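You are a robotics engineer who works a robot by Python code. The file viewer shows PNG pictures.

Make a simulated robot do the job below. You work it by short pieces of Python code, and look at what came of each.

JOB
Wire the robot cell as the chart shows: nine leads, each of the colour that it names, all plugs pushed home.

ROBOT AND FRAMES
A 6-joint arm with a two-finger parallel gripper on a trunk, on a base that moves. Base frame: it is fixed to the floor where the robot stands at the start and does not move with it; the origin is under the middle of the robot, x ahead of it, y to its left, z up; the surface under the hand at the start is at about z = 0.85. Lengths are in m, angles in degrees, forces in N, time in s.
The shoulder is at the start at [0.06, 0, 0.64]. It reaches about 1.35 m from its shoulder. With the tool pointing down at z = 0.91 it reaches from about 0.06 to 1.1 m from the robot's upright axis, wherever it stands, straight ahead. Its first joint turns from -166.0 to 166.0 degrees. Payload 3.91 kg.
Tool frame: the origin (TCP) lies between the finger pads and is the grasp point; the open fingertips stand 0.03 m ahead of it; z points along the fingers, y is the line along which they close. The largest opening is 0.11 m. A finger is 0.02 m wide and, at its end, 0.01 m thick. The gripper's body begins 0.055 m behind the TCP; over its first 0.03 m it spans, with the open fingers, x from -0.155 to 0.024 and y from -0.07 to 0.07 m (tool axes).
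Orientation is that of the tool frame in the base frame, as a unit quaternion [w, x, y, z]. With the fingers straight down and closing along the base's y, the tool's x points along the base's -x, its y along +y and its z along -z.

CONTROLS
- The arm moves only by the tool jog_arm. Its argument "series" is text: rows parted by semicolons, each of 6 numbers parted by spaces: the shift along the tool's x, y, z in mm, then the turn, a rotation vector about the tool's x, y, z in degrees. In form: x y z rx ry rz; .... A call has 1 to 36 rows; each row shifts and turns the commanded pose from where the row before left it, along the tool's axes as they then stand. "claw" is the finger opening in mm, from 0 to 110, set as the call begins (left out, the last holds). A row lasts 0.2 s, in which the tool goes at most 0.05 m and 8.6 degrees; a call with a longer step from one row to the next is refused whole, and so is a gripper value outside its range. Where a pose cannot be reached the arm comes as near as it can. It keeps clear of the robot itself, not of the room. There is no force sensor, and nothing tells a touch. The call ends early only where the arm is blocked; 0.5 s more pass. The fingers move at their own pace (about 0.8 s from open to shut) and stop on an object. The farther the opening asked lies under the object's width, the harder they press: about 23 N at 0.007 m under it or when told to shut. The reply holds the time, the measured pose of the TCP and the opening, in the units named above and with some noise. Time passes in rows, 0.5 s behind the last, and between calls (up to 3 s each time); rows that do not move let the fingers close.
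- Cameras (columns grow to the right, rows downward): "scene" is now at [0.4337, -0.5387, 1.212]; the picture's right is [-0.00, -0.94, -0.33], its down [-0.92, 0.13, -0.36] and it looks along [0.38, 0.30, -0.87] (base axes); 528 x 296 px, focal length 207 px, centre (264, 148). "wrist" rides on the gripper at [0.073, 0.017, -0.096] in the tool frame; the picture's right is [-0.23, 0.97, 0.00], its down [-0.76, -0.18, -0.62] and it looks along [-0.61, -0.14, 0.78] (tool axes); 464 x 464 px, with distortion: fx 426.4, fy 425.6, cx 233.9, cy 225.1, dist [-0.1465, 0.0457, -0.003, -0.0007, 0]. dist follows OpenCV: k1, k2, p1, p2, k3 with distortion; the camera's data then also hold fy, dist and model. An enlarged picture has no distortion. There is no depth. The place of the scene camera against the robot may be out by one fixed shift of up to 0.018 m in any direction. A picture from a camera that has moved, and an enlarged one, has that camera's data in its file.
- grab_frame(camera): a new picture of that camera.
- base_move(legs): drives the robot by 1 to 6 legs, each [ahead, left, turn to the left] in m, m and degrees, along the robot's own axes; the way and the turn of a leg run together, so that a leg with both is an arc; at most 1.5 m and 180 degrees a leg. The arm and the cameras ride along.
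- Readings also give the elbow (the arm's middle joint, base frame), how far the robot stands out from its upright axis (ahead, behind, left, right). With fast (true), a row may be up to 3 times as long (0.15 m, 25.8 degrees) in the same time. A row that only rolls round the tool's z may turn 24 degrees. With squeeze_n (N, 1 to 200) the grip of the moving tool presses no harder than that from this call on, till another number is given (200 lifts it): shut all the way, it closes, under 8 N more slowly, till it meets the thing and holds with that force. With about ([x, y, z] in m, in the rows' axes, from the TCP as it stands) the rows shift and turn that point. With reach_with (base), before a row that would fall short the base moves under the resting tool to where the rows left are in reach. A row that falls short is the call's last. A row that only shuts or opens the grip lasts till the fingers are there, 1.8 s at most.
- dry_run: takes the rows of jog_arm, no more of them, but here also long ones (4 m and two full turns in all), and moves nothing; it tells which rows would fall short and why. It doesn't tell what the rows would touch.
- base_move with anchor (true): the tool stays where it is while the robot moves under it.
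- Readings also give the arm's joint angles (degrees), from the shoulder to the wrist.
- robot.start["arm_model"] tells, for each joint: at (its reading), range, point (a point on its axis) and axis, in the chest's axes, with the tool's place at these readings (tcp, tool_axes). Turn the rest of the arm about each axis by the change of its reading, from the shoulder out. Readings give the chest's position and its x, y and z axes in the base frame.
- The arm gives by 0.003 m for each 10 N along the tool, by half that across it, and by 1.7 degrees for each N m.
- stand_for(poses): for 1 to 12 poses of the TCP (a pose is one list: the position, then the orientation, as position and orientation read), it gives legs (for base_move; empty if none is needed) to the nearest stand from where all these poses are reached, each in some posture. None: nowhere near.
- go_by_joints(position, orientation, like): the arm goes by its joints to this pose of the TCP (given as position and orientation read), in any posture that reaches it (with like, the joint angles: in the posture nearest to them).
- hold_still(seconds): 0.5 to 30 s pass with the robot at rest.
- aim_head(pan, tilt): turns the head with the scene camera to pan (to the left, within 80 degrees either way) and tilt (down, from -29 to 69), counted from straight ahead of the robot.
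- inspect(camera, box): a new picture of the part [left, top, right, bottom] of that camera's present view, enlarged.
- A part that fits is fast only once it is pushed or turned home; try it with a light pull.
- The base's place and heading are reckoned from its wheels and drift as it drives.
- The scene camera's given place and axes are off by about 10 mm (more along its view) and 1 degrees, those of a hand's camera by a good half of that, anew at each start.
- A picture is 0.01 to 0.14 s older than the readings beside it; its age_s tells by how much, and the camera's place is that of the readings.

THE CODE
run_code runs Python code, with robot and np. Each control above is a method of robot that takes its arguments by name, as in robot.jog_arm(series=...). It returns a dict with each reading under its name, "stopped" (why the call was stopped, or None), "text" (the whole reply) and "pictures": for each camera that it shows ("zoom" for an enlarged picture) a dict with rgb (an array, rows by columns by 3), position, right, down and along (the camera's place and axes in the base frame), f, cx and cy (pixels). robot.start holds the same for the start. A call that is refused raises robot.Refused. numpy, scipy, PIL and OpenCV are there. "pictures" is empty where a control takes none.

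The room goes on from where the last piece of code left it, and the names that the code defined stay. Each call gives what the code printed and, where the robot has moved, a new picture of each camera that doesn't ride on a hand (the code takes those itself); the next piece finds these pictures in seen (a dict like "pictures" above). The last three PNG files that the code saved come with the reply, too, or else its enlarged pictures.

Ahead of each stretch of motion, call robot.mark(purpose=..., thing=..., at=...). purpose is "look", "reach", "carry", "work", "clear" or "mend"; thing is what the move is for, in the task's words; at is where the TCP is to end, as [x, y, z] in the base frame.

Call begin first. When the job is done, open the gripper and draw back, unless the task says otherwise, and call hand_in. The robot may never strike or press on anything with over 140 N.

Request:
begin()

```text
The code runs in /workdir/runs/start0.
time: 0.0
position: [0.2785, -0.5741, 1.1798]
orientation: [0.0, 0.0, 1.0, -0.001]
grip_width: 0.1099
joint angles: [69.3, 3.7, 0.0, 74.4, 0.0, 101.8, -69.3]
elbow: [0.0904, -0.0795, 1.226]
robot x, y, heading: [0.0026, -0.0, -0.1]
stands out: [0.435, 0.305, 0.305, 0.643]
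chest position: [0.0614, -0.0012, 0.6392]
chest axes: [[1.0, 0.0, -0.0018], [0.0, 1.0, 0.0022], [0.0018, -0.0022, 1.0]]
head pan, tilt: [19.3, -22.7]
at 0 s; pictures: scene
```

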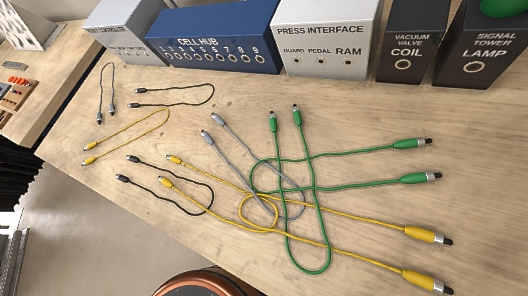

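```python
import json, os
from PIL import Image
def show(d,ind=0):
    for k,v in d.items():
        if k=='pictures':
            for c,p in v.items():
                print('pic',c,{kk:(vv.shape if kk=='rgb' else vv) for kk,vv in p.items()})
        else: print(k,':',v)
show(robot.start)
r=robot.grab_frame(camera='wrist')
show(r)
Image.fromarray(r['pictures']['wrist']['rgb']).resize((928,928),Image.LANCZOS).save('w.png')
r=robot.grab_frame(camera='scene')
Image.fromarray(r['pictures']['scene']['rgb']).resize((1584,888),Image.LANCZOS).save('s.png')
print([m for m in dir(robot) if not m.startswith('_')])
```

```text
stopped : None
text : time: 0.0
position: [0.2785, -0.5741, 1.1798]
orientation: [0.0, 0.0, 1.0, -0.001]
grip_width: 0.1099
joint angles: [69.3, 3.7, 0.0, 74.4, 0.0, 101.8, -69.3]
elbow: [0.0904, -0.0795, 1.226]
robot x, y, heading: [0.0026, -0.0, -0.1]
stands out: [0.435, 0.305, 0.305, 0.643]
chest position: [0.0614, -0.0012, 0.6392]
chest axes: [[1.0, 0.0, -0.0018], [0.0, 1.0, 0.0022], [0.0018, -0.0022, 1.0]]
head pan, tilt: [19.3, -22.7]
time : 0.0
position : [0.2785, -0.5741, 1.1798]
orientation : [0.0, 0.0, 1.0, -0.001]
grip_width : 0.1099
joint angles : [69.3, 3.7, 0.0, 74.4, 0.0, 101.8, -69.3]
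elbow : [0.0904, -0.0795, 1.226]
robot x, y, heading : [0.0026, -0.0, -0.1]
stands out : [0.435, 0.305, 0.305, 0.643]
chest position : [0.0614, -0.0012, 0.6392]
chest axes : [[1.0, 0.0, -0.0018], [0.0, 1.0, 0.0022], [0.0018, -0.0022, 1.0]]
head pan, tilt : [19.3, -22.7]
pic scene {'position': array([ 0.4337, -0.5387,  1.212 ]), 'right': array([-1.000e-04, -9.439e-01, -3.303e-01]), 'down': array([-0.923 ,  0.1272, -0.3631]), 'along': array([ 0.3847,  0.3049, -0.8712]), 'f': 207.2, 'cx': 264.0, 'cy': 148.0, 'age_s': 0.131, 'rgb': (296, 528, 3)}
pic wrist {'position': array([ 0.2043, -0.5569,  1.2753]), 'right': array([ 2.270e-01,  9.739e-01, -4.000e-04]), 'down': array([ 0.7625, -0.1775,  0.6222]), 'along': array([ 0.6059, -0.1416, -0.7828]), 'f': 426.4, 'cx': 233.9, 'cy': 225.1, 'fy': 425.6, 'dist': array([-0.1465,  0.0457, -0.003 , -0.0007,  0.    ]), 'model': 'radial', 'age_s': 0.122, 'rgb': (464, 464, 3)}
arm_model : {'at': [69.26, 3.65, 0.0, 74.36, 0.0, 101.83, -69.27], 'range': [[-164.0, 164.0], [-84.0, 118.0], [0.0, 0.0], [2.0, 147.0], [-164.0, 164.0], [-115.0, 115.0], [-172.0, 172.0]], 'point': [[-0.0009, 0.0011, -0.1494], [-0.0011, 0.0014, 0.0006], [0.0026, -0.0088, 0.1781], [0.0275, -0.0758, 0.5895], [0.0847, -0.2268, 0.6715], [0.2135, -0.5671, 0.7498], [0.2136, -0.5674, 0.6798]], 'axis': [[0.0018, -0.0022, -1.0], [0.9352, 0.3542, 0.0009], [0.0, 0.0, 0.0], [0.9352, 0.3542, 0.0009], [0.3461, -0.9143, 0.2103], [0.9352, 0.3542, 0.0008], [0.0027, -0.0047, -1.0]], 'slides': [False, False, False, False, False, False, False], 'tcp': [0.214, -0.568, 0.5448], 'tool_axes': [[-1.0, -0.0002, -0.0027], [-0.0002, 1.0, -0.0047], [0.0027, -0.0047, -1.0]]}
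stopped : None
text : taken
taken : 
pic wrist {'position': array([ 0.2043, -0.5569,  1.2753]), 'right': array([ 2.270e-01,  9.739e-01, -4.000e-04]), 'down': array([ 0.7625, -0.1775,  0.6222]), 'along': array([ 0.6059, -0.1416, -0.7828]), 'f': 426.4, 'cx': 233.9, 'cy': 225.1, 'fy': 425.6, 'dist': array([-0.1465,  0.0457, -0.003 , -0.0007,  0.    ]), 'model': 'radial', 'age_s': 0.122, 'rgb': (464, 464, 3)}
['Refused', 'start']
at 0 s; pictures: w.png, s.png
```

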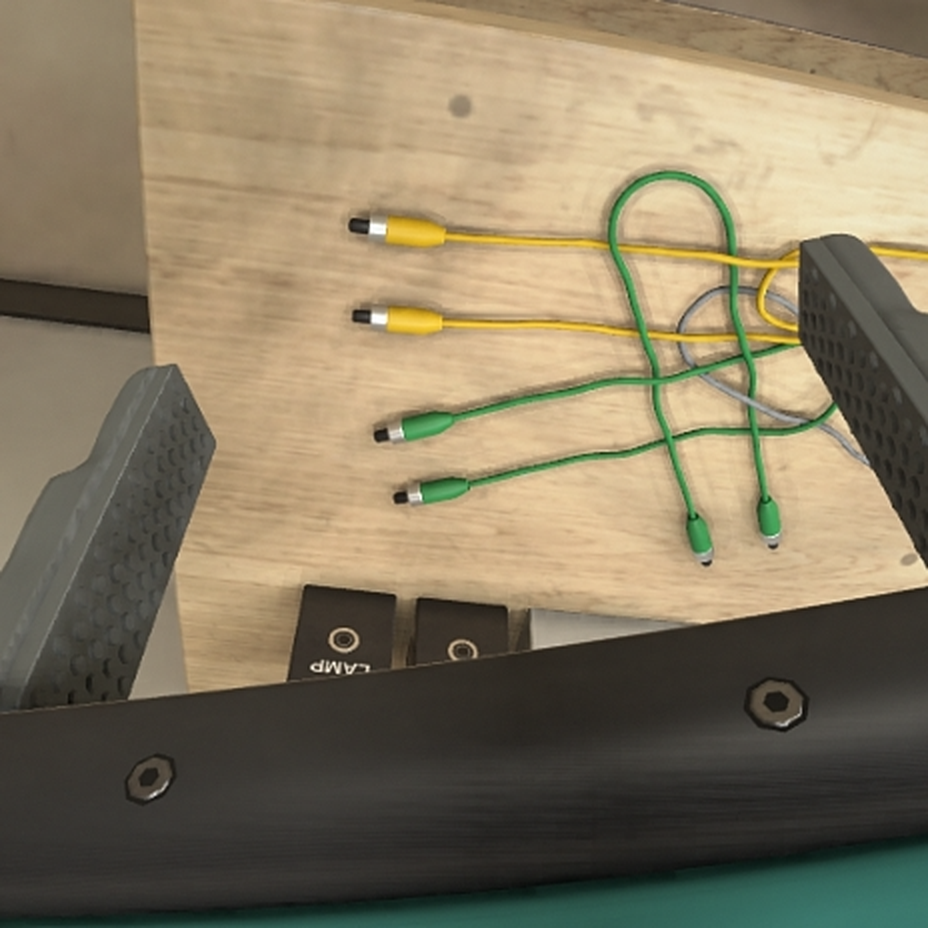

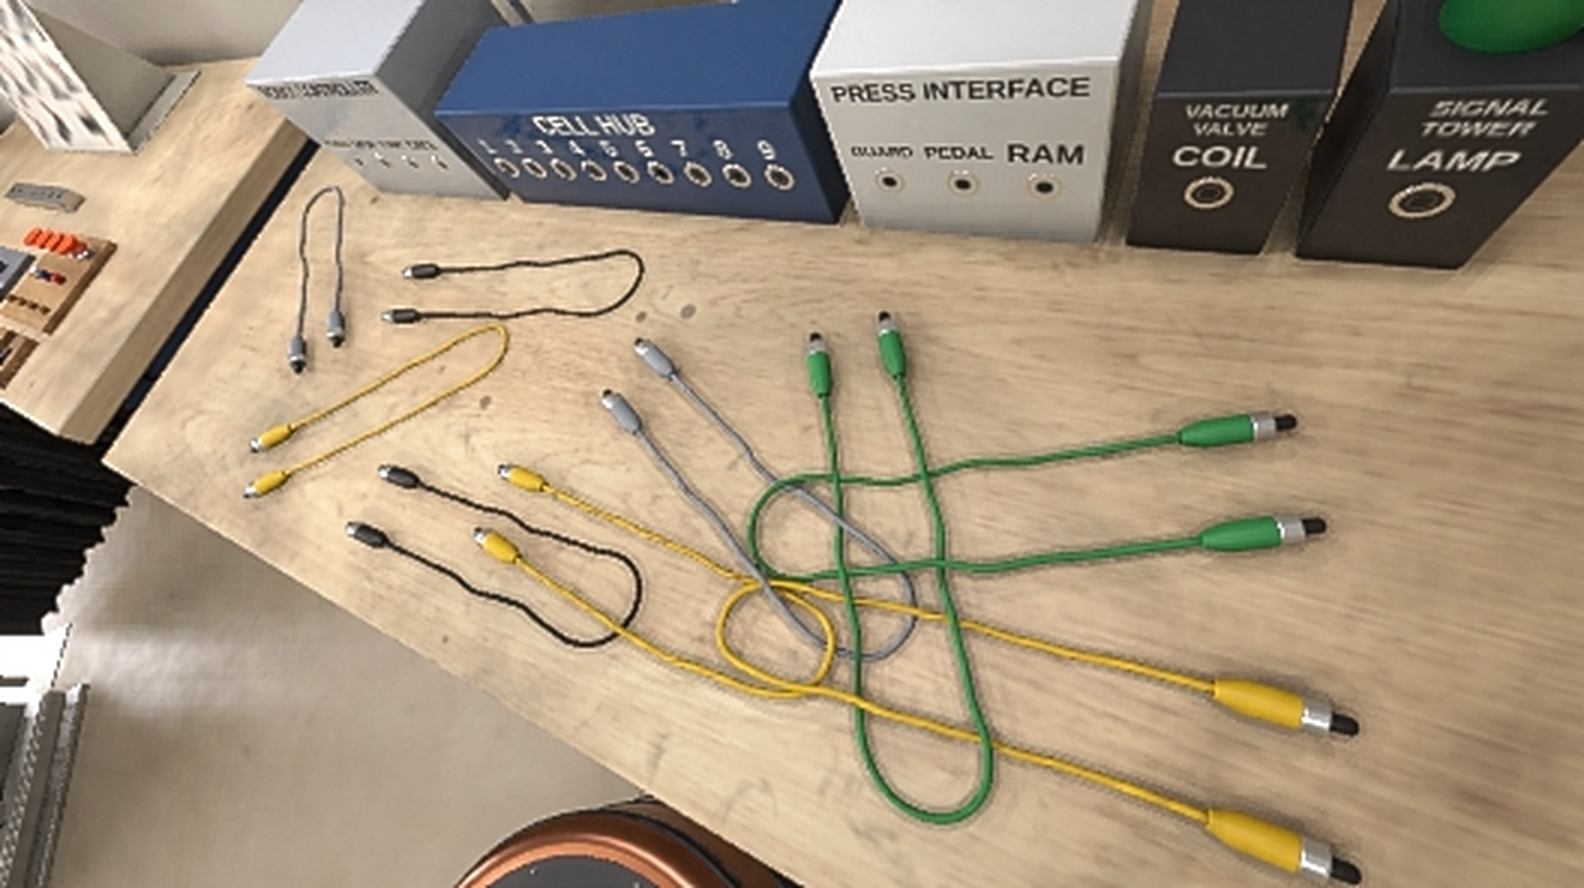

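```python
def zoom(cam,box,name=None):
    r=robot.inspect(camera=cam,box=box)
    p=r['pictures']['zoom']
    if name: Image.fromarray(p['rgb']).save(name)
    return p
p=zoom('scene',[70,0,190,80],'z1.png'); print({k:(v.shape if k=='rgb' else v) for k,v in p.items()})
p=zoom('scene',[150,10,290,90],'z2.png')
p=zoom('scene',[0,0,100,70],'z3.png')
```

```text
{'position': array([ 0.4337, -0.5387,  1.212 ]), 'right': array([-1.000e-04, -9.439e-01, -3.303e-01]), 'down': array([-0.923 ,  0.1272, -0.3631]), 'along': array([ 0.3847,  0.3049, -0.8712]), 'f': 766.7, 'cx': 759.8, 'cy': 547.6, 'age_s': 0.131, 'rgb': (296, 528, 3)}
at 0 s; pictures: z1.png, z2.png, z3.png
```

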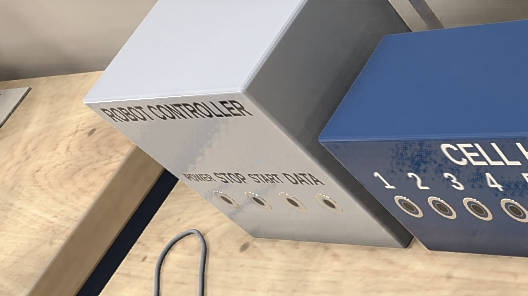

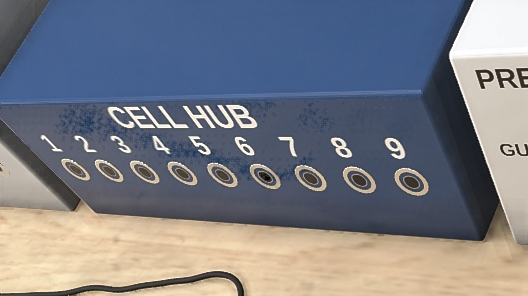

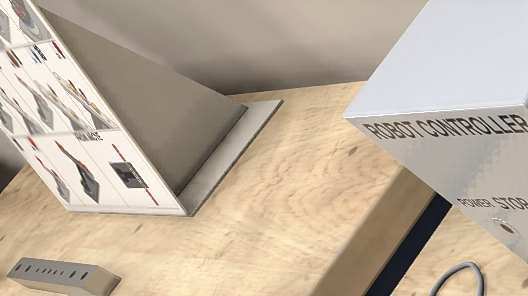

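```python
robot.mark(purpose='look',thing='chart',at=[0.2785,-0.5741,1.1798])
r=robot.aim_head(pan=19.3,tilt=-29)
show(r)
```

```text
stopped : None
text : time: 1.1
position: [0.2787, -0.5744, 1.1794]
orientation: [-0.001, 0.0, 1.0, -0.001]
grip_width: 0.1099
joint angles: [69.2, 3.7, 0.0, 74.4, 0.0, 101.9, -69.3]
elbow: [0.0913, -0.0792, 1.2289]
robot x, y, heading: [0.0026, -0.0, -0.1]
stands out: [0.442, 0.305, 0.305, 0.643]
chest position: [0.0614, -0.0012, 0.6392]
chest axes: [[1.0, 0.0, -0.0018], [0.0, 1.0, 0.0022], [0.0018, -0.0022, 1.0]]
head pan, tilt: [19.3, -28.7]
time : 1.1
position : [0.2787, -0.5744, 1.1794]
orientation : [-0.001, 0.0, 1.0, -0.001]
grip_width : 0.1099
joint angles : [69.2, 3.7, 0.0, 74.4, 0.0, 101.9, -69.3]
elbow : [0.0913, -0.0792, 1.2289]
robot x, y, heading : [0.0026, -0.0, -0.1]
stands out : [0.442, 0.305, 0.305, 0.643]
chest position : [0.0614, -0.0012, 0.6392]
chest axes : [[1.0, 0.0, -0.0018], [0.0, 1.0, 0.0022], [0.0018, -0.0022, 1.0]]
head pan, tilt : [19.3, -28.7]
at 1 s; pictures: scene
```

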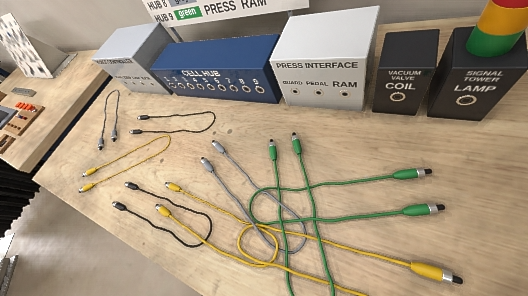

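```python
print({k:(v.shape if k=='rgb' else v) for k,v in seen['scene'].items()})
S0=robot.start['pictures']['scene']; W0=robot.start['pictures']['wrist']; S1=seen['scene']
Image.fromarray(S1['rgb']).resize((1584,888),Image.LANCZOS).save('s.png')
p=zoom('scene',[130,0,320,100],'z1.png')
p=zoom('scene',[260,0,528,150],'z2.png')
```

```text
{'position': array([ 0.4445, -0.5416,  1.219 ]), 'right': array([-4.000e-04, -9.435e-01, -3.313e-01]), 'down': array([-0.878 ,  0.1589, -0.4515]), 'along': array([ 0.4786,  0.2907, -0.8285]), 'f': 207.2, 'cx': 264.0, 'cy': 148.0, 'age_s': 0.102, 'rgb': (296, 528, 3)}
at 1 s; pictures: s.png, z1.png, z2.png
```

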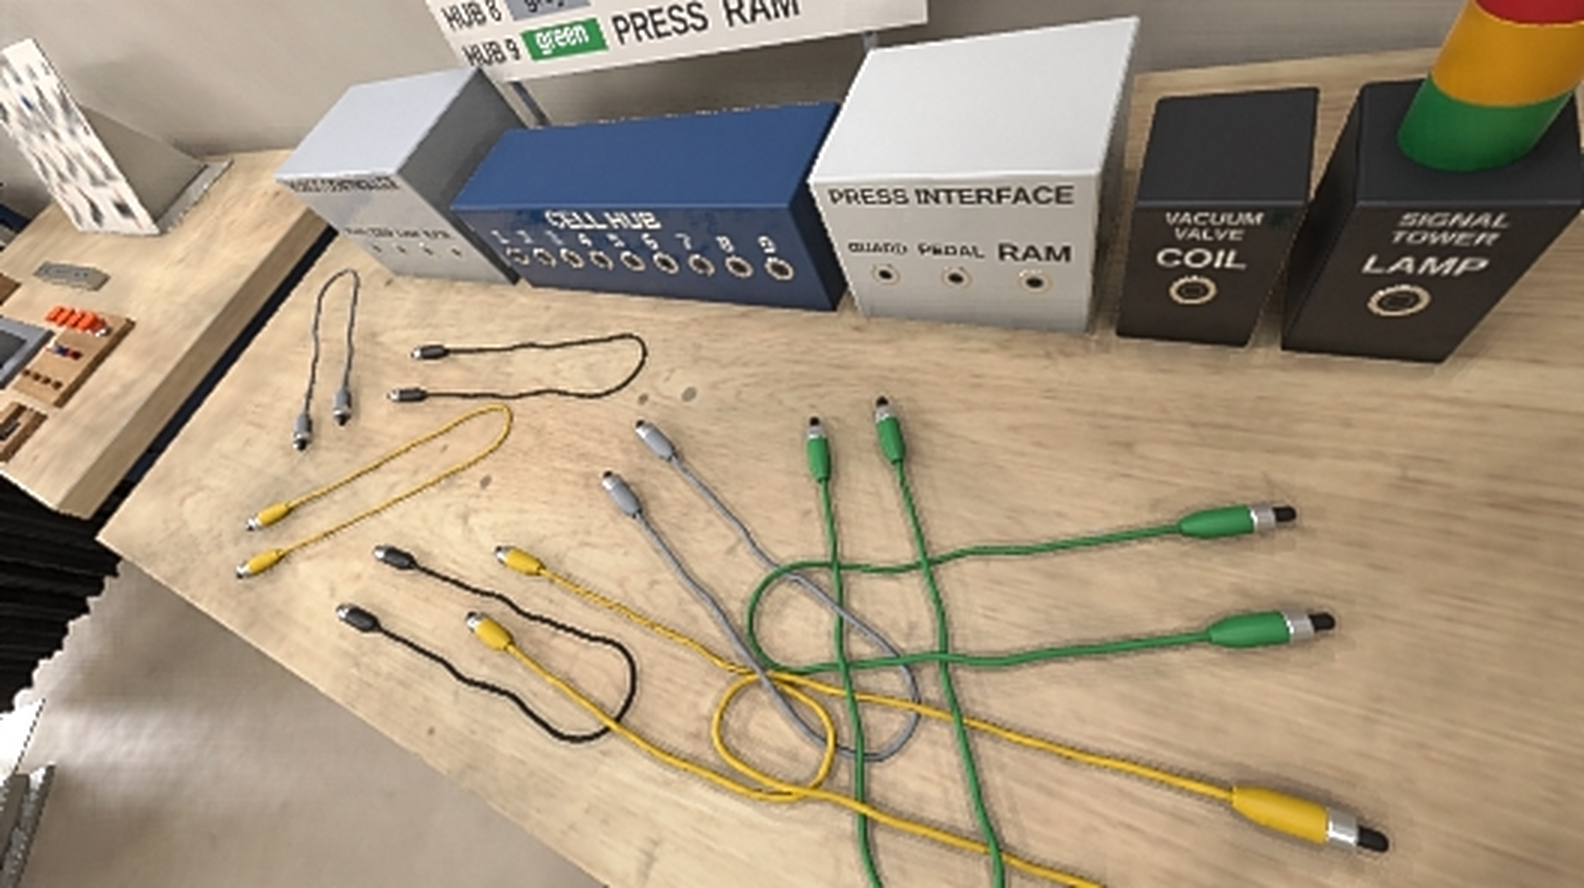

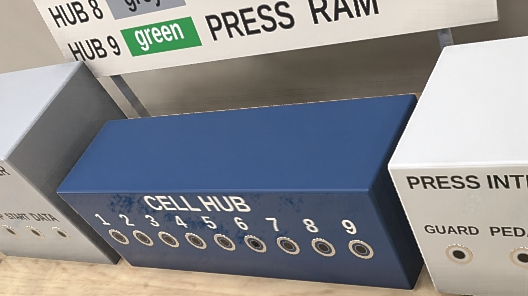

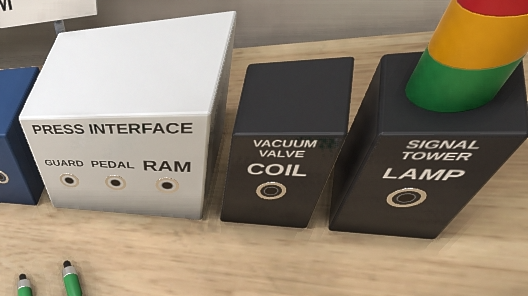

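```python
import cv2
from scipy.spatial.transform import Rotation as Rot
np.set_printoptions(precision=4,suppress=True,linewidth=160)
def ray(p,u,v):
    if 'dist' in p and p.get('dist') is not None and np.any(np.array(p['dist'])!=0):
        K=np.array([[p['f'],0,p['cx']],[0,p.get('fy',p['f']),p['cy']],[0,0,1]])
        x,y=cv2.undistortPoints(np.array([[[u,v]]],float),K,np.array(p['dist'],float))[0,0]
    else:
        x=(u-p['cx'])/p['f']; y=(v-p['cy'])/p.get('fy',p['f'])
    d=np.array(p['right'])*x+np.array(p['down'])*y+np.array(p['along'])
    return np.array(p['position'],float),d/np.linalg.norm(d)
def hit(p,u,v,val,ax=2):
    o,d=ray(p,u,v); return o+d*(val-o[ax])/d[ax]
def proj(p,X):
    X=np.atleast_2d(X)-np.array(p['position'])
    c=np.stack([X@np.array(p['right']),X@np.array(p['down']),X@np.array(p['along'])],1)
    x=c[:,0]/c[:,2]; y=c[:,1]/c[:,2]
    if 'dist' in p and p.get('dist') is not None:
        k1,k2,p1,p2,k3=p['dist']; r2=x*x+y*y; f=1+k1*r2+k2*r2**2+k3*r2**3
        x,y=x*f+2*p1*x*y+p2*(r2+2*x*x), y*f+p1*(r2+2*y*y)+2*p2*x*y
    return np.stack([p['f']*x+p['cx'],p.get('fy',p['f'])*y+p['cy']],1)
def tri(rays):
    A=np.zeros((3,3)); b=np.zeros(3)
    for o,d in rays:
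        M=np.eye(3)-np.outer(d,d); A+=M; b+=M@o
    X=np.linalg.solve(A,b)
    return X,[np.linalg.norm((np.eye(3)-np.outer(d,d))@(X-o)) for o,d in rays]
Z=0.85
pts={'ctrl_bl':(395,276),'ctrl_br':(516,283),'hub_bl':(530,287),'hub_br':(838,309),'press_bl':(860,315),'press_br':(1088,331),'valve_bl':(1117,335),'valve_br':(1246,345),'tower_bl':(1281,348),'tower_br':(1443,361),'tabcorner':(100,540),'tabedge':(600,885)}
for k,(u,v) in pts.items(): print(k,hit(S1,u/3,v/3,Z))
print('tri', tri([ray(S0,1357/3,725/3),ray(W0,352/2,316/2)]),tri([ray(S0,1325/3,525/3),ray(W0,375/2,436/2)]),tri([ray(S0,884/3,313/3),ray(W0,707/2,565/2)]))
print('lamp',tri([ray(S0,1421/3,199/3),ray(W0,344/2,638/2)]),'coil',tri([ray(S0,1208/3,192/3),ray(W0,463/2,650/2)]))
```

```text
ctrl_bl [0.9785 0.0924 0.85  ]
ctrl_br [ 0.9062 -0.1046  0.85  ]
hub_bl [ 0.8942 -0.1255  0.85  ]
hub_br [ 0.7716 -0.4505  0.85  ]
press_bl [ 0.7607 -0.4677  0.85  ]
press_br [ 0.7049 -0.6181  0.85  ]
valve_bl [ 0.6974 -0.6338  0.85  ]
valve_br [ 0.6729 -0.6982  0.85  ]
tower_bl [ 0.6667 -0.7139  0.85  ]
tower_br [ 0.6415 -0.7794  0.85  ]
tabcorner [0.6839 0.4102 0.85  ]
tabedge [ 0.3937 -0.2966  0.85  ]
tri (array([ 0.4249, -0.6756,  0.8464]), [np.float64(0.0011875901060304926), np.float64(0.0011875901060307843)]) (array([ 0.5156, -0.6903,  0.8404]), [np.float64(0.0007468370377734218), np.float64(0.0007468370377733924)]) (array([ 0.6877, -0.4827,  0.8413]), [np.float64(0.004742520501376187), np.float64(0.004742520501376129)])
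lamp (array([ 0.6738, -0.7627,  0.8697]), [np.float64(0.0014595244137951197), np.float64(0.0014595244137947767)]) coil (array([ 0.7154, -0.6796,  0.8616]), [np.float64(0.0005501490213815944), np.float64(0.0005501490213816149)])
at 1 s; pictures: none, as the robot has not moved
```

```python
def Rz(a):
    a=np.radians(a); return np.array([[np.cos(a),-np.sin(a),0],[np.sin(a),np.cos(a),0],[0,0,1]])
BH=-21.0
Rb=Rz(BH)
def toB(X): return np.array(X)@Rb
def fromB(X): return np.array(X)@Rb.T
def hitN(p,u,v,nval):
    o,d=ray(p,u,v); o=toB(o); d=toB(d); return o+d*(nval-o[0])/d[0]
for k,(u,v) in pts.items(): print(k,toB(hit(S1,u/3,v/3,Z)))
fp={'ctrl_tl':(277,178),'ctrl_tr':(395,172),'hub_tl':(452,207),'hub_tr':(785,207),'press_tl':(811,178),'press_tr':(1099,172),'valve_tl':(1140,208),'valve_tr':(1310,203),'tow_tl':(1358,208),
'POWER':(377,250),'DATA':(457,254),'h1':(518,257),'h2':(544,258),'h8':(739,267),'h9':(780,268),'GUARD':(885,274),'PEDAL':(956,277),'RAM':(1033,282),'COIL':(1192,290),'LAMP':(1399,300)}
for k,(u,v) in fp.items(): print(k,hitN(S1,u/3,v/3,0.88))
print('hub back',toB(hit(S1,838/3,102/3,0.95)),'press back',toB(hit(S1,1137/3,17/3,0.98)),'tower',toB(hit(S1,1470/3,168/3,0.96)),toB(hit(S1,1400/3,135/3,0.96)),toB(hit(S1,1540/3,140/3,0.96)))
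for nm,a,b in [('gA1',(882,398),(897,462)),('gA2',(814,418),(824,482)),('gB1',(1295,513),(1178,528)),('gB2',(1335,621),(1208,636)),('y',(1388,842),(1232,797))]:
    A=toB(hit(S1,a[0]/3,a[1]/3,Z+.008));B=toB(hit(S1,b[0]/3,b[1]/3,Z+.008)); print(nm,A,B,np.linalg.norm(A-B))
print(toB(robot.start['position']))
```

```text
ctrl_bl [0.8804 0.437  0.85  ]
ctrl_br [0.8835 0.2271 0.85  ]
hub_bl [0.8798 0.2033 0.85  ]
hub_br [ 0.8818 -0.1441  0.85  ]
press_bl [ 0.8778 -0.164   0.85  ]
press_br [ 0.8796 -0.3244  0.85  ]
valve_bl [ 0.8782 -0.3418  0.85  ]
valve_br [ 0.8784 -0.4106  0.85  ]
tower_bl [ 0.8783 -0.4276  0.85  ]
tower_br [ 0.8782 -0.4977  0.85  ]
tabcorner [0.4914 0.6281 0.85  ]
tabedge [ 0.4738 -0.1358  0.85  ]
ctrl_tl [0.88   0.4232 0.9958]
ctrl_tr [0.88   0.2259 0.9965]
hub_tl [0.88   0.1977 0.9574]
hub_tr [ 0.88   -0.1385  0.9563]
press_tl [ 0.88   -0.1651  0.9788]
press_tr [ 0.88   -0.3219  0.9779]
valve_tl [ 0.88   -0.3423  0.955 ]
valve_tr [ 0.88   -0.4101  0.9577]
tow_tl [ 0.88   -0.428   0.9548]
POWER [0.88   0.4046 0.8956]
DATA [0.88   0.266  0.8954]
h1 [0.88   0.1756 0.8953]
h2 [0.88   0.1401 0.8956]
h8 [ 0.88   -0.0745  0.896 ]
h9 [ 0.88   -0.1113  0.8971]
GUARD [ 0.88   -0.1937  0.896 ]
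PEDAL [ 0.88   -0.2427  0.8964]
RAM [ 0.88   -0.2905  0.8951]
COIL [ 0.88   -0.3752  0.8948]
LAMP [ 0.88   -0.4636  0.8949]
hub back [ 0.9872 -0.1376  0.95  ] press back [ 0.9944 -0.3231  0.98  ] tower [ 0.8971 -0.4626  0.96  ] [ 0.9185 -0.4401  0.96  ] [ 0.9122 -0.4842  0.96  ]
gA1 [ 0.8045 -0.206   0.858 ] [ 0.7596 -0.23    0.858 ] 0.05087930726603945
gA2 [ 0.781  -0.1623  0.858 ] [ 0.7358 -0.1862  0.858 ] 0.051177077797197754
gB1 [ 0.7723 -0.4371  0.858 ] [ 0.7521 -0.3881  0.858 ] 0.0530823791084338
gB2 [ 0.7215 -0.4547  0.858 ] [ 0.6995 -0.4064  0.858 ] 0.053006839945246596
y [ 0.6355 -0.4742  0.858 ] [ 0.632  -0.4216  0.858 ] 0.052680451114618165
[ 0.4657 -0.4362  1.1798]
at 1 s; pictures: none, as the robot has not moved
```

```python
import pickle
from scipy.optimize import least_squares
from scipy.interpolate import CubicSpline, PchipInterpolator
AM=robot.start['arm_model']
CH_P=np.array(robot.start['chest position']); CH_R=np.array(robot.start['chest axes']).T
def fk(q):
    R=np.eye(3); t=np.zeros(3)
    for i in range(7):
        a=np.array(AM['axis'][i])
        if np.linalg.norm(a)<.5: continue
        Ri=Rot.from_rotvec(a/np.linalg.norm(a)*np.radians(q[i]-AM['at'][i])).as_matrix(); pi=np.array(AM['point'][i])
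        t=R@(pi-Ri@pi)+t; R=R@Ri
    p=R@np.array(AM['tcp'])+t; Rt=R@np.array(AM['tool_axes']).T
    return CH_P+CH_R@p, Rot.from_matrix(CH_R@Rt).as_matrix()
def ik(p,R,q0):
    idx=[0,1,3,4,5,6]
    def f(x):
        q=np.zeros(7); q[idx]=x; pp,RR=fk(q)
        return np.r_[(pp-p)*100,Rot.from_matrix(RR@R.T).as_rotvec()*20]
    s=least_squares(f,np.array(q0,float)[idx]); q=np.zeros(7); q[idx]=s.x
    return q,np.linalg.norm(s.fun)
def Rtool(psi,th):   # psi in bench axes
    ps=np.radians(psi+BH); t=np.radians(th)
    z=np.array([np.sin(t)*np.cos(ps),np.sin(t)*np.sin(ps),-np.cos(t)]); y=np.array([-np.sin(ps),np.cos(ps),0])
    return np.stack([np.cross(y,z),y,z],1)
def q2R(q): return Rot.from_quat([q[1],q[2],q[3],q[0]]).as_matrix()
def R2q(R):
    q=Rot.from_matrix(R).as_quat(); return [q[3],q[0],q[1],q[2]]
q0=robot.start['joint angles']; print(fk(q0))
for nm,P in [('lamp',(0.845,-0.465,0.91)),('hub5',(0.845,0.03,0.91)),('power',(0.845,0.405,0.91))]:
    print(nm,ik(fromB(P),Rtool(0,35),q0))
for P in [(0.6,0.45,0.875),(0.72,0.45,0.875),(0.55,0.1,0.875),(0.75,-0.2,0.875),(0.63,-0.44,0.875)]:
    for sgn in (1,-1):
        q,_=ik(fromB(P),Rtool(0,35),q0); out=[]
        for psi in range(0,230,15):
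            q,e=ik(fromB(P),Rtool(sgn*psi,35),q)
            ok=all(AM['range'][i][0]-1e-6<=q[i]<=AM['range'][i][1]+1e-6 for i in range(7)) and e<.01
            out.append(f"{sgn*psi}:{q[5]:.0f}/{q[6]:.0f}{'' if ok else 'X'}")
        print(P,' '.join(out))
p=zoom('scene',[225,170,330,275],'z1.png')
p=zoom('scene',[70,80,230,200],'z2.png')
p=zoom('scene',[100,170,260,270],'z3.png')
```

```text
(array([ 0.2762, -0.5711,  1.1815]), array([[-1.    , -0.    ,  0.0005],
       [-0.    ,  1.    , -0.0015],
       [-0.0005, -0.0015, -1.    ]]))
lamp (array([ 56.9564,  24.316 ,   0.    ,  79.2022,  26.0849,  49.9817, -48.186 ]), np.float64(4.618150776721893e-13))
hub5 (array([ 20.3056,   9.1664,   0.    , 100.3987,  -0.6924,  35.4311,   1.1393]), np.float64(9.16264293020389e-12))
power (array([ -8.7164,  18.7578,   0.    ,  87.4459, -23.7076,  45.0076,  42.3113]), np.float64(1.0937301735066918e-13))
(0.6, 0.45, 0.875) 0:-45/-114 15:-36/-135 30:-31/-162X 45:-31/-195X 60:-36/-223X 75:-44/-244X 90:-54/-260X 105:-63/-273X 120:-72/-285X 135:-81/-295X 150:-89/-306X 165:-96/-317X 180:-101/-328X 195:-105/-340X 210:-107/-353X 225:-107/-366X
(0.6, 0.45, 0.875) 0:-45/-114 -15:-54/-98 -30:-64/-86 -45:-73/-74 -60:-82/-64 -75:-90/-53 -90:-96/-42 -105:-101/-30 -120:-105/-18X -135:-107/-6X -150:-107/7X -165:-105/20X -180:-101/32X -195:-96/43X -210:-89/54X -225:-81/65X
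(0.72, 0.45, 0.875) 0:43/57 15:36/34 30:32/6 45:34/-24 60:40/-49 75:49/-68 90:58/-82 105:68/-94 120:78/-105 135:87/-116 150:95/-127 165:102/-138 180:108/-151 195:111/-164 210:113/-177X 225:112/-191X
(0.72, 0.45, 0.875) 0:43/57 -15:52/73 -30:62/87 -45:72/99 -60:81/110 -75:90/120 -90:98/131 -105:104/143 -120:109/155 -135:112/169 -150:113/183X -165:111/196X -180:108/209X -195:102/222X -210:95/233X -225:87/244X
(0.55, 0.1, 0.875) 0:33/20 15:32/-14 30:37/-44 45:46/-66 60:55/-83 75:64/-97 90:72/-109 105:80/-119 120:86/-130 135:92/-140 150:96/-151 165:99/-162 180:100/-173X 195:101/-185X 210:99/-196X 225:97/-207X
(0.55, 0.1, 0.875) 0:33/20 -15:39/49 -30:47/70 -45:57/86 -60:65/99 -75:74/111 -90:81/122 -105:87/132 -120:92/143 -135:97/153 -150:99/164 -165:101/175X -180:100/187X -195:99/198X -210:96/209X -225:92/220X
(0.75, -0.2, 0.875) 0:34/-35 15:42/-58 30:51/-75 45:61/-89 60:71/-101 75:80/-112 90:88/-122 105:95/-133 120:101/-144 135:106/-157 150:108/-169 165:109/-182X 180:108/-195X 195:104/-208X 210:99/-220X 225:93/-231X
(0.75, -0.2, 0.875) 0:34/-35 -15:31/-6 -30:32/25 -45:39/51 -60:48/70 -75:57/84 -90:67/97 -105:76/108 -120:85/118 -135:93/129 -150:99/140 -165:104/152 -180:108/165 -195:109/178X -210:108/191X -225:106/203X
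(0.63, -0.44, 0.875) 0:46/-65 15:55/-81 30:65/-94 45:74/-105 60:83/-116 75:91/-126 90:98/-137 105:104/-149 120:107/-162 135:109/-175X 150:109/-188X 165:107/-201X 180:103/-213X 195:97/-225X 210:90/-236X 225:82/-246X
(0.63, -0.44, 0.875) 0:46/-65 -15:37/-45 -30:32/-18 -45:31/13 -60:36/41 -75:44/62 -90:54/78 -105:63/91 -120:73/103 -135:82/114 -150:90/124 -165:97/135 -180:103/147 -195:107/159 -210:109/172X -225:109/185X
at 1 s; pictures: z1.png, z2.png, z3.png
```

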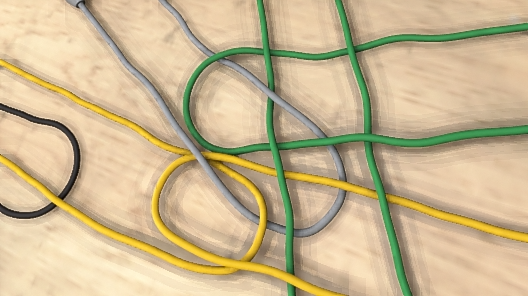

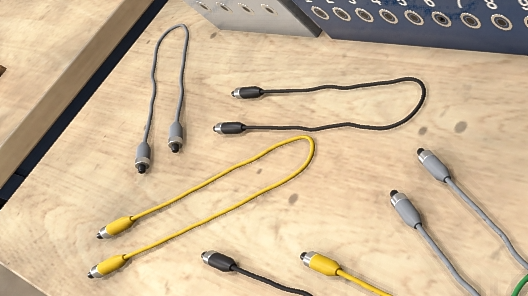

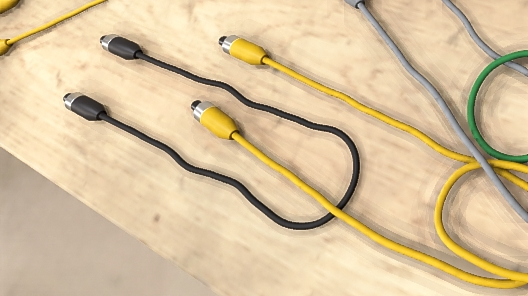

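```python
from PIL import ImageDraw
def topmap(ps,n0=0.40,n1=0.92,t0=0.66,t1=-0.62,res=0.001,z=0.853,grid=True):
    ns=np.arange(n1,n0,-res); ts=np.arange(t0,t1,-res)
    T,N=np.meshgrid(ts,ns); X=fromB(np.stack([N.ravel(),T.ravel(),np.full(N.size,z)],1))
    out=np.zeros(N.shape+(3,),np.uint8); best=np.zeros(N.shape)
    for p in ps:
        uv=proj(p,X); dep=((X-p['position'])@p['along']).reshape(N.shape)
        u=uv[:,0].reshape(N.shape).astype(np.float32); v=uv[:,1].reshape(N.shape).astype(np.float32)
        h,w=p['rgb'].shape[:2]
        cosang=dep/np.linalg.norm(X-p['position'],axis=1).reshape(N.shape)
        ok=(dep>0)&(u>=0)&(u<w-1)&(v>=0)&(v<h-1)&(cosang>0.5)
        sc=np.where(ok,p['f']/np.maximum(dep,1e-3),0)
        im=cv2.remap(p['rgb'],u-0.5,v-0.5,cv2.INTER_CUBIC)
        m=sc>best; out[m]=im[m]; best[m]=sc[m]
    I=Image.fromarray(out); d=ImageDraw.Draw(I)
    if grid:
        for n in np.arange(0.4,1.0,0.1):
            y=(n1-n)/res; d.line([(0,y),(12,y)],fill=(255,0,0)); d.text((14,y-5),f'{n:.1f}',fill=(255,0,0))
        for t in np.arange(-0.6,0.7,0.1):
            x=(t0-t)/res; d.line([(x,0),(x,12)],fill=(255,0,0)); d.text((x-8,14),f'{t:.1f}',fill=(255,0,0))
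            for n in np.arange(0.4,1.0,0.1):
                y=(n1-n)/res; d.line([(x-3,y),(x+3,y)],fill=(255,0,0)); d.line([(x,y-3),(x,y+3)],fill=(255,0,0))
    return I
def tiles(cam,nx=3,ny=3,box=None):
    if box is None: box=[0,0,528,296] if cam=='scene' else [0,0,464,464]
    xs=np.linspace(box[0],box[2],nx+1); ys=np.linspace(box[1],box[3],ny+1); out=[]
    for i in range(nx):
        for j in range(ny):
            out.append(zoom(cam,[int(xs[i]),int(ys[j]),int(xs[i+1]),int(ys[j+1])]))
    return out
T1=tiles('scene',3,3)
topmap(T1+[S0]).save('map.png')
```

```text
at 1 s; pictures: map.png
```

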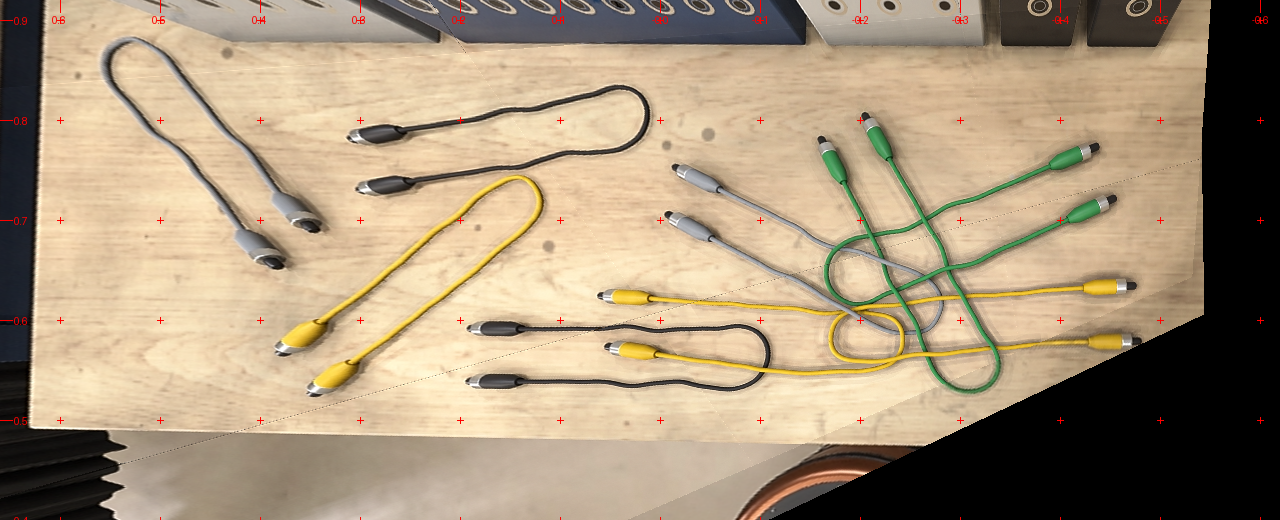

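```python
ST={'p':np.array(robot.start['position'],float),'R':q2R(robot.start['orientation']),'last':robot.start}
LOG=[]
def meas(r): return np.array(r['position'],float),q2R(r['orientation'])
def rows_from(poses,p=None,R=None):
    p=ST['p'] if p is None else p; R=ST['R'] if R is None else R
    rows=[]
    for pp,RR in poses:
        d=R.T@(pp-p)*1000; w=np.degrees(Rot.from_matrix(R.T@RR).as_rotvec())
        rows.append(np.r_[d,w]); p,R=pp,RR
    return rows
def ser(rows): return '; '.join(' '.join(f'{x:.3f}' for x in r) for r in rows)
def state_str(r):
    p,R=meas(r); z=toB(R[:,2]); y=toB(R[:,1])
    return f"t={r['time']} B={toB(p)} psi={np.degrees(np.arctan2(-y[0],y[1])):.2f} th={np.degrees(np.arccos(-z[2])):.2f} roll={np.degrees(np.arcsin(y[2])):.2f} err(mm)={np.round(toB(p-ST['p'])*1000,1)} rot={np.round(toB(np.degrees(Rot.from_matrix(R@ST['R'].T).as_rotvec())),2)} w={r['grip_width']} q={r['joint angles']} stop={r['stopped']}"
def run(poses,claw=None,quiet=False,**kw):
    rows=rows_from(poses); r=None
    for i in range(0,len(rows),36):
        a=dict(series=ser(rows[i:i+36]),**kw)
        if claw is not None and i==0: a['claw']=claw
        r=robot.jog_arm(**a)
        ST['p'],ST['R']=poses[min(i+35,len(poses)-1)]; ST['last']=r; LOG.append((ST['p'].copy(),ST['R'].copy(),{k:v for k,v in r.items() if k!='pictures'}))
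        if r['stopped']: print('STOPPED',r['text']); break
    if not quiet: print(state_str(r))
    return r
def path(wps,start,vmax=0.045,wmax=7.8,acc=0.018,vend=None):
    # wps,start: [n,t,z,psi,th] in bench axes; smooth curve through them, eased at both ends
    W=np.array([start]+list(wps),float); sc=np.array([1,1,1,vmax/wmax,vmax/wmax])
    d=np.maximum(np.linalg.norm(np.diff(W[:,:3],axis=0),axis=1),np.linalg.norm(np.diff(W[:,3:],axis=0),axis=1)*vmax/wmax)
    keep=np.r_[True,d>1e-6]; W=W[keep]; d=d[d>1e-6]
    if len(W)<2: return [W[0]]
    u=np.r_[0,np.cumsum(d**0.75)]
    f=PchipInterpolator(u,W) if len(W)>2 else (lambda x:W[0]+np.outer(np.atleast_1d(x)/u[-1],W[1]-W[0]))
    uu=np.linspace(0,u[-1],2000); Q=f(uu)
    ds=np.maximum(np.linalg.norm(np.diff(Q[:,:3],axis=0),axis=1),np.linalg.norm(np.diff(Q[:,3:],axis=0),axis=1)*vmax/wmax)
    s=np.r_[0,np.cumsum(ds)]; L=s[-1]; sm=(s[1:]+s[:-1])/2
    ae=acc if vend is None else vend
    v=np.minimum(vmax,np.minimum(np.sqrt(2*acc*sm+1e-9),np.sqrt(2*ae*(L-sm)+1e-9)))
    tt=np.r_[0,np.cumsum(ds/v)]; n=max(1,int(np.ceil(tt[-1])))
    return list(f(np.interp(np.linspace(0,tt[-1],n+1)[1:],tt,uu)))
def b2pose(b): return fromB(b[:3]),Rtool(b[3],b[4])
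ST['b']=np.r_[toB(ST['p']),-BH,0.0]
def go(wps,claw=None,pre=0,post=0,quiet=False,vmax=0.045,acc=0.018,vend=None,**kw):
    bs=[ST['b']]*pre+path(wps,ST['b'],vmax=vmax,acc=acc,vend=vend); bs=bs+[bs[-1]]*post
    r=run([b2pose(b) for b in bs],claw=claw,quiet=quiet,**kw); ST['b']=np.array(bs[-1]); return r
def dry(wps):
    bs=path(wps,ST['b']); print(len(bs),'rows'); return robot.dry_run(series=ser(rows_from([b2pose(b) for b in bs])[:36]))['text']
wp=[[0.60,-0.27,1.15,28,35]]
print(dry(wp))
robot.mark(purpose='look',thing='chart',at=list(fromB(wp[-1][:3])))
r=go(wp); print(r['text']); print(r['pictures'].keys())
```

```text
8 rows
every row is in reach
t=4.0 B=[ 0.597  -0.2681  1.1521] psi=27.71 th=34.83 roll=-0.06 err(mm)=[-3.   1.9  2.1] rot=[-0.13  0.12 -0.29] w=0.1099 q=[59.2, -3.4, 0.0, 89.1, 32.1, 80.1, -67.7] stop=None
time: 4.0
position: [0.4613, -0.4642, 1.1521]
orientation: [0.299, -0.056, 0.953, 0.017]
grip_width: 0.1099
joint angles: [59.2, -3.4, 0.0, 89.1, 32.1, 80.1, -67.7]
elbow: [0.0644, -0.0107, 1.2358]
joints allow a turn about the tool's z of: [240.0, -100.0]
robot x, y, heading: [0.0026, -0.0, -0.1]
stands out: [0.557, 0.305, 0.305, 0.54]
chest position: [0.0615, -0.0007, 0.6392]
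chest axes: [[1.0, 0.0, -0.0019], [0.0, 1.0, 0.0015], [0.0019, -0.0015, 1.0]]
head pan, tilt: [19.3, -28.7]
dict_keys([])
at 4 s; pictures: scene
```

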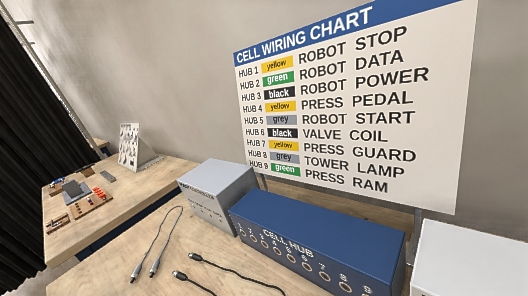

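```python
S2=seen['scene']; print({k:(v.shape if k=='rgb' else v) for k,v in S2.items()})
r=robot.hold_still(seconds=0.5); print(state_str(r))
p,R=meas(r)
S2=robot.grab_frame(camera='scene')['pictures']['scene']
print('cam in tool',R.T@(S2['position']-p),R.T@S2['along'])
a=zoom('scene',[225,0,480,120]); b=zoom('scene',[225,100,480,220])
Image.fromarray(np.vstack([a['rgb'],b['rgb']])).resize((1056,1184),Image.LANCZOS).save('z1.png')
W2=robot.grab_frame(camera='wrist')['pictures']['wrist']
print('wcam in tool',R.T@(W2['position']-p),R.T@W2['along'],R.T@W2['right'])
Image.fromarray(W2['rgb']).resize((928,928),Image.LANCZOS).save('w.png')
```

```text
{'position': array([ 0.571 , -0.4186,  1.2791]), 'right': array([ 0.2992, -0.915 , -0.2706]), 'down': array([-0.4755,  0.1029, -0.8737]), 'along': array([ 0.8273,  0.3901, -0.4043]), 'f': 207.2, 'cx': 264.0, 'cy': 148.0, 'age_s': 0.124, 'rgb': (296, 528, 3)}
t=4.5 B=[ 0.5971 -0.2685  1.1524] psi=27.71 th=34.83 roll=-0.06 err(mm)=[-2.9  1.5  2.4] rot=[-0.13  0.12 -0.29] w=0.1099 q=[59.3, -3.4, 0.0, 89.0, 32.1, 80.1, -67.7] stop=None
cam in tool [-0.1664  0.0323 -0.039 ] [-0.481   0.2913  0.8269]
wcam in tool [ 0.0737  0.0165 -0.0941] [-0.6077 -0.1406  0.7817] [-0.2265  0.974  -0.0008]
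at 5 s; pictures: scene, z1.png, w.png
```

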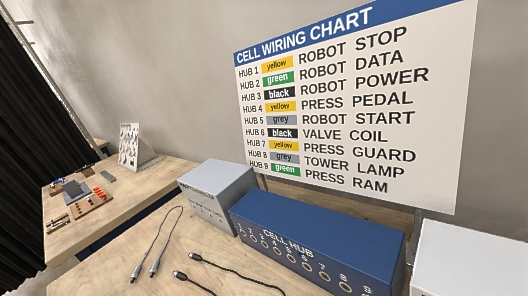

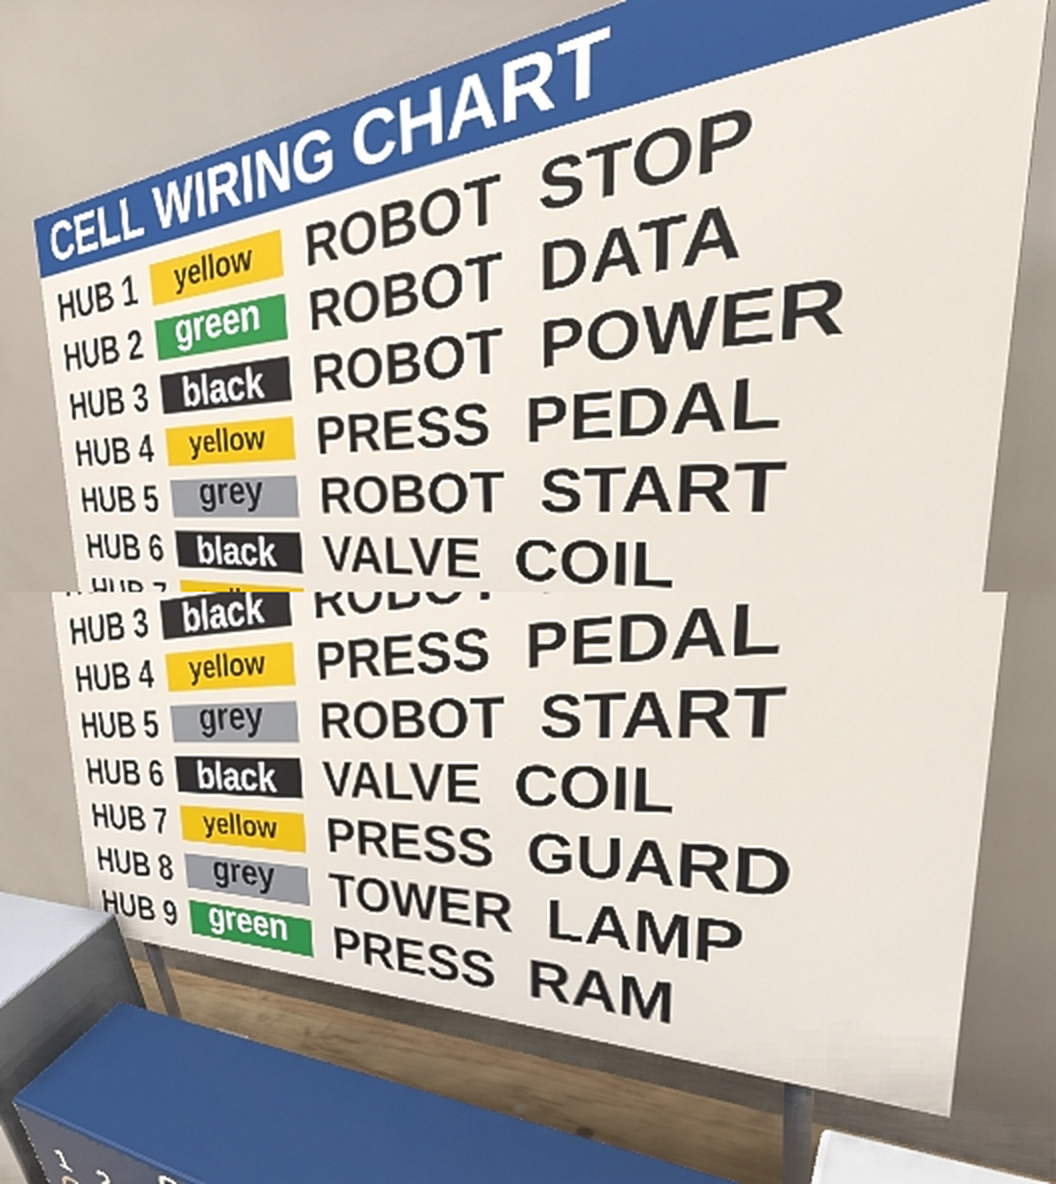

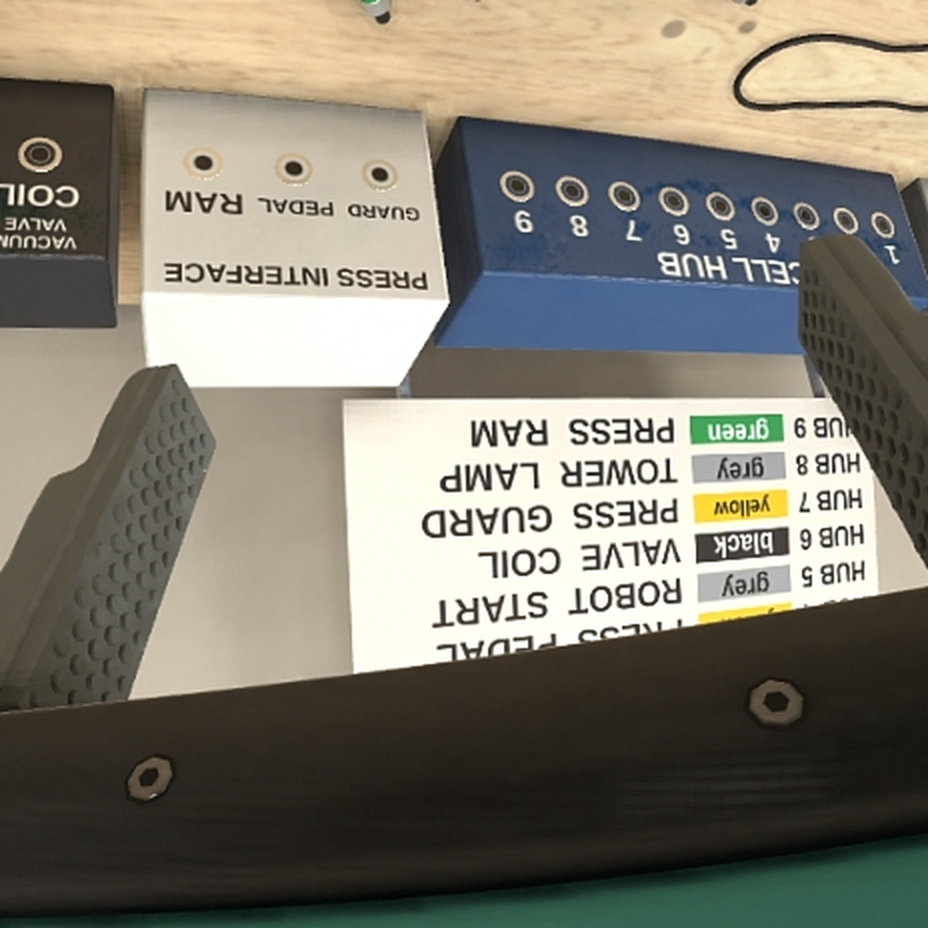

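```python
for i in range(4):
    w=robot.grab_frame(camera='wrist')['pictures']['wrist']; print(w['position'],w['along'],w['right'],w['age_s'])
z1=zoom('wrist',[62,42,140,120]); z2=zoom('wrist',[240,55,318,133]); print({k:(v.shape if k=='rgb' else v) for k,v in z1.items()})
z3=zoom('wrist',[40,165,130,255]); z4=zoom('wrist',[374,100,464,190])
p,R=meas(r)
def mark(z,X,col=(255,0,0)):
    I=Image.fromarray(z['rgb']); d=ImageDraw.Draw(I)
    for u,v in proj(z,X): d.line([(u-4,v),(u+4,v)],fill=col); d.line([(u,v-4),(u,v+4)],fill=col)
    return np.array(I)
F=np.array([[sx*0.01,sy*yy,0.03] for sx in(-1,1) for sy in(-1,1) for yy in (0.055,0.065)])@R.T+p
Image.fromarray(np.vstack([np.hstack([z1['rgb'],z2['rgb']]),np.hstack([mark(z3,F),mark(z4,F)])])).save('z1.png')
```

```text
[ 0.3458 -0.4615  1.1875] [ 0.9553 -0.0296 -0.2943] [0.0704 0.9891 0.129 ] 0.125
[ 0.3458 -0.4615  1.1875] [ 0.9553 -0.0296 -0.2943] [0.0704 0.9891 0.129 ] 0.125
[ 0.3458 -0.4615  1.1875] [ 0.9553 -0.0296 -0.2943] [0.0704 0.9891 0.129 ] 0.125
[ 0.3458 -0.4615  1.1875] [ 0.9553 -0.0296 -0.2943] [0.0704 0.9891 0.129 ] 0.125
{'position': array([ 0.3458, -0.4615,  1.1875]), 'right': array([0.0704, 0.9891, 0.129 ]), 'down': array([ 0.2873, -0.1438,  0.947 ]), 'along': array([ 0.9553, -0.0296, -0.2943]), 'f': 2326.8, 'cx': 983.0, 'cy': 1046.2, 'age_s': 0.125, 'rgb': (464, 464, 3)}
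at 5 s; pictures: z1.png
```

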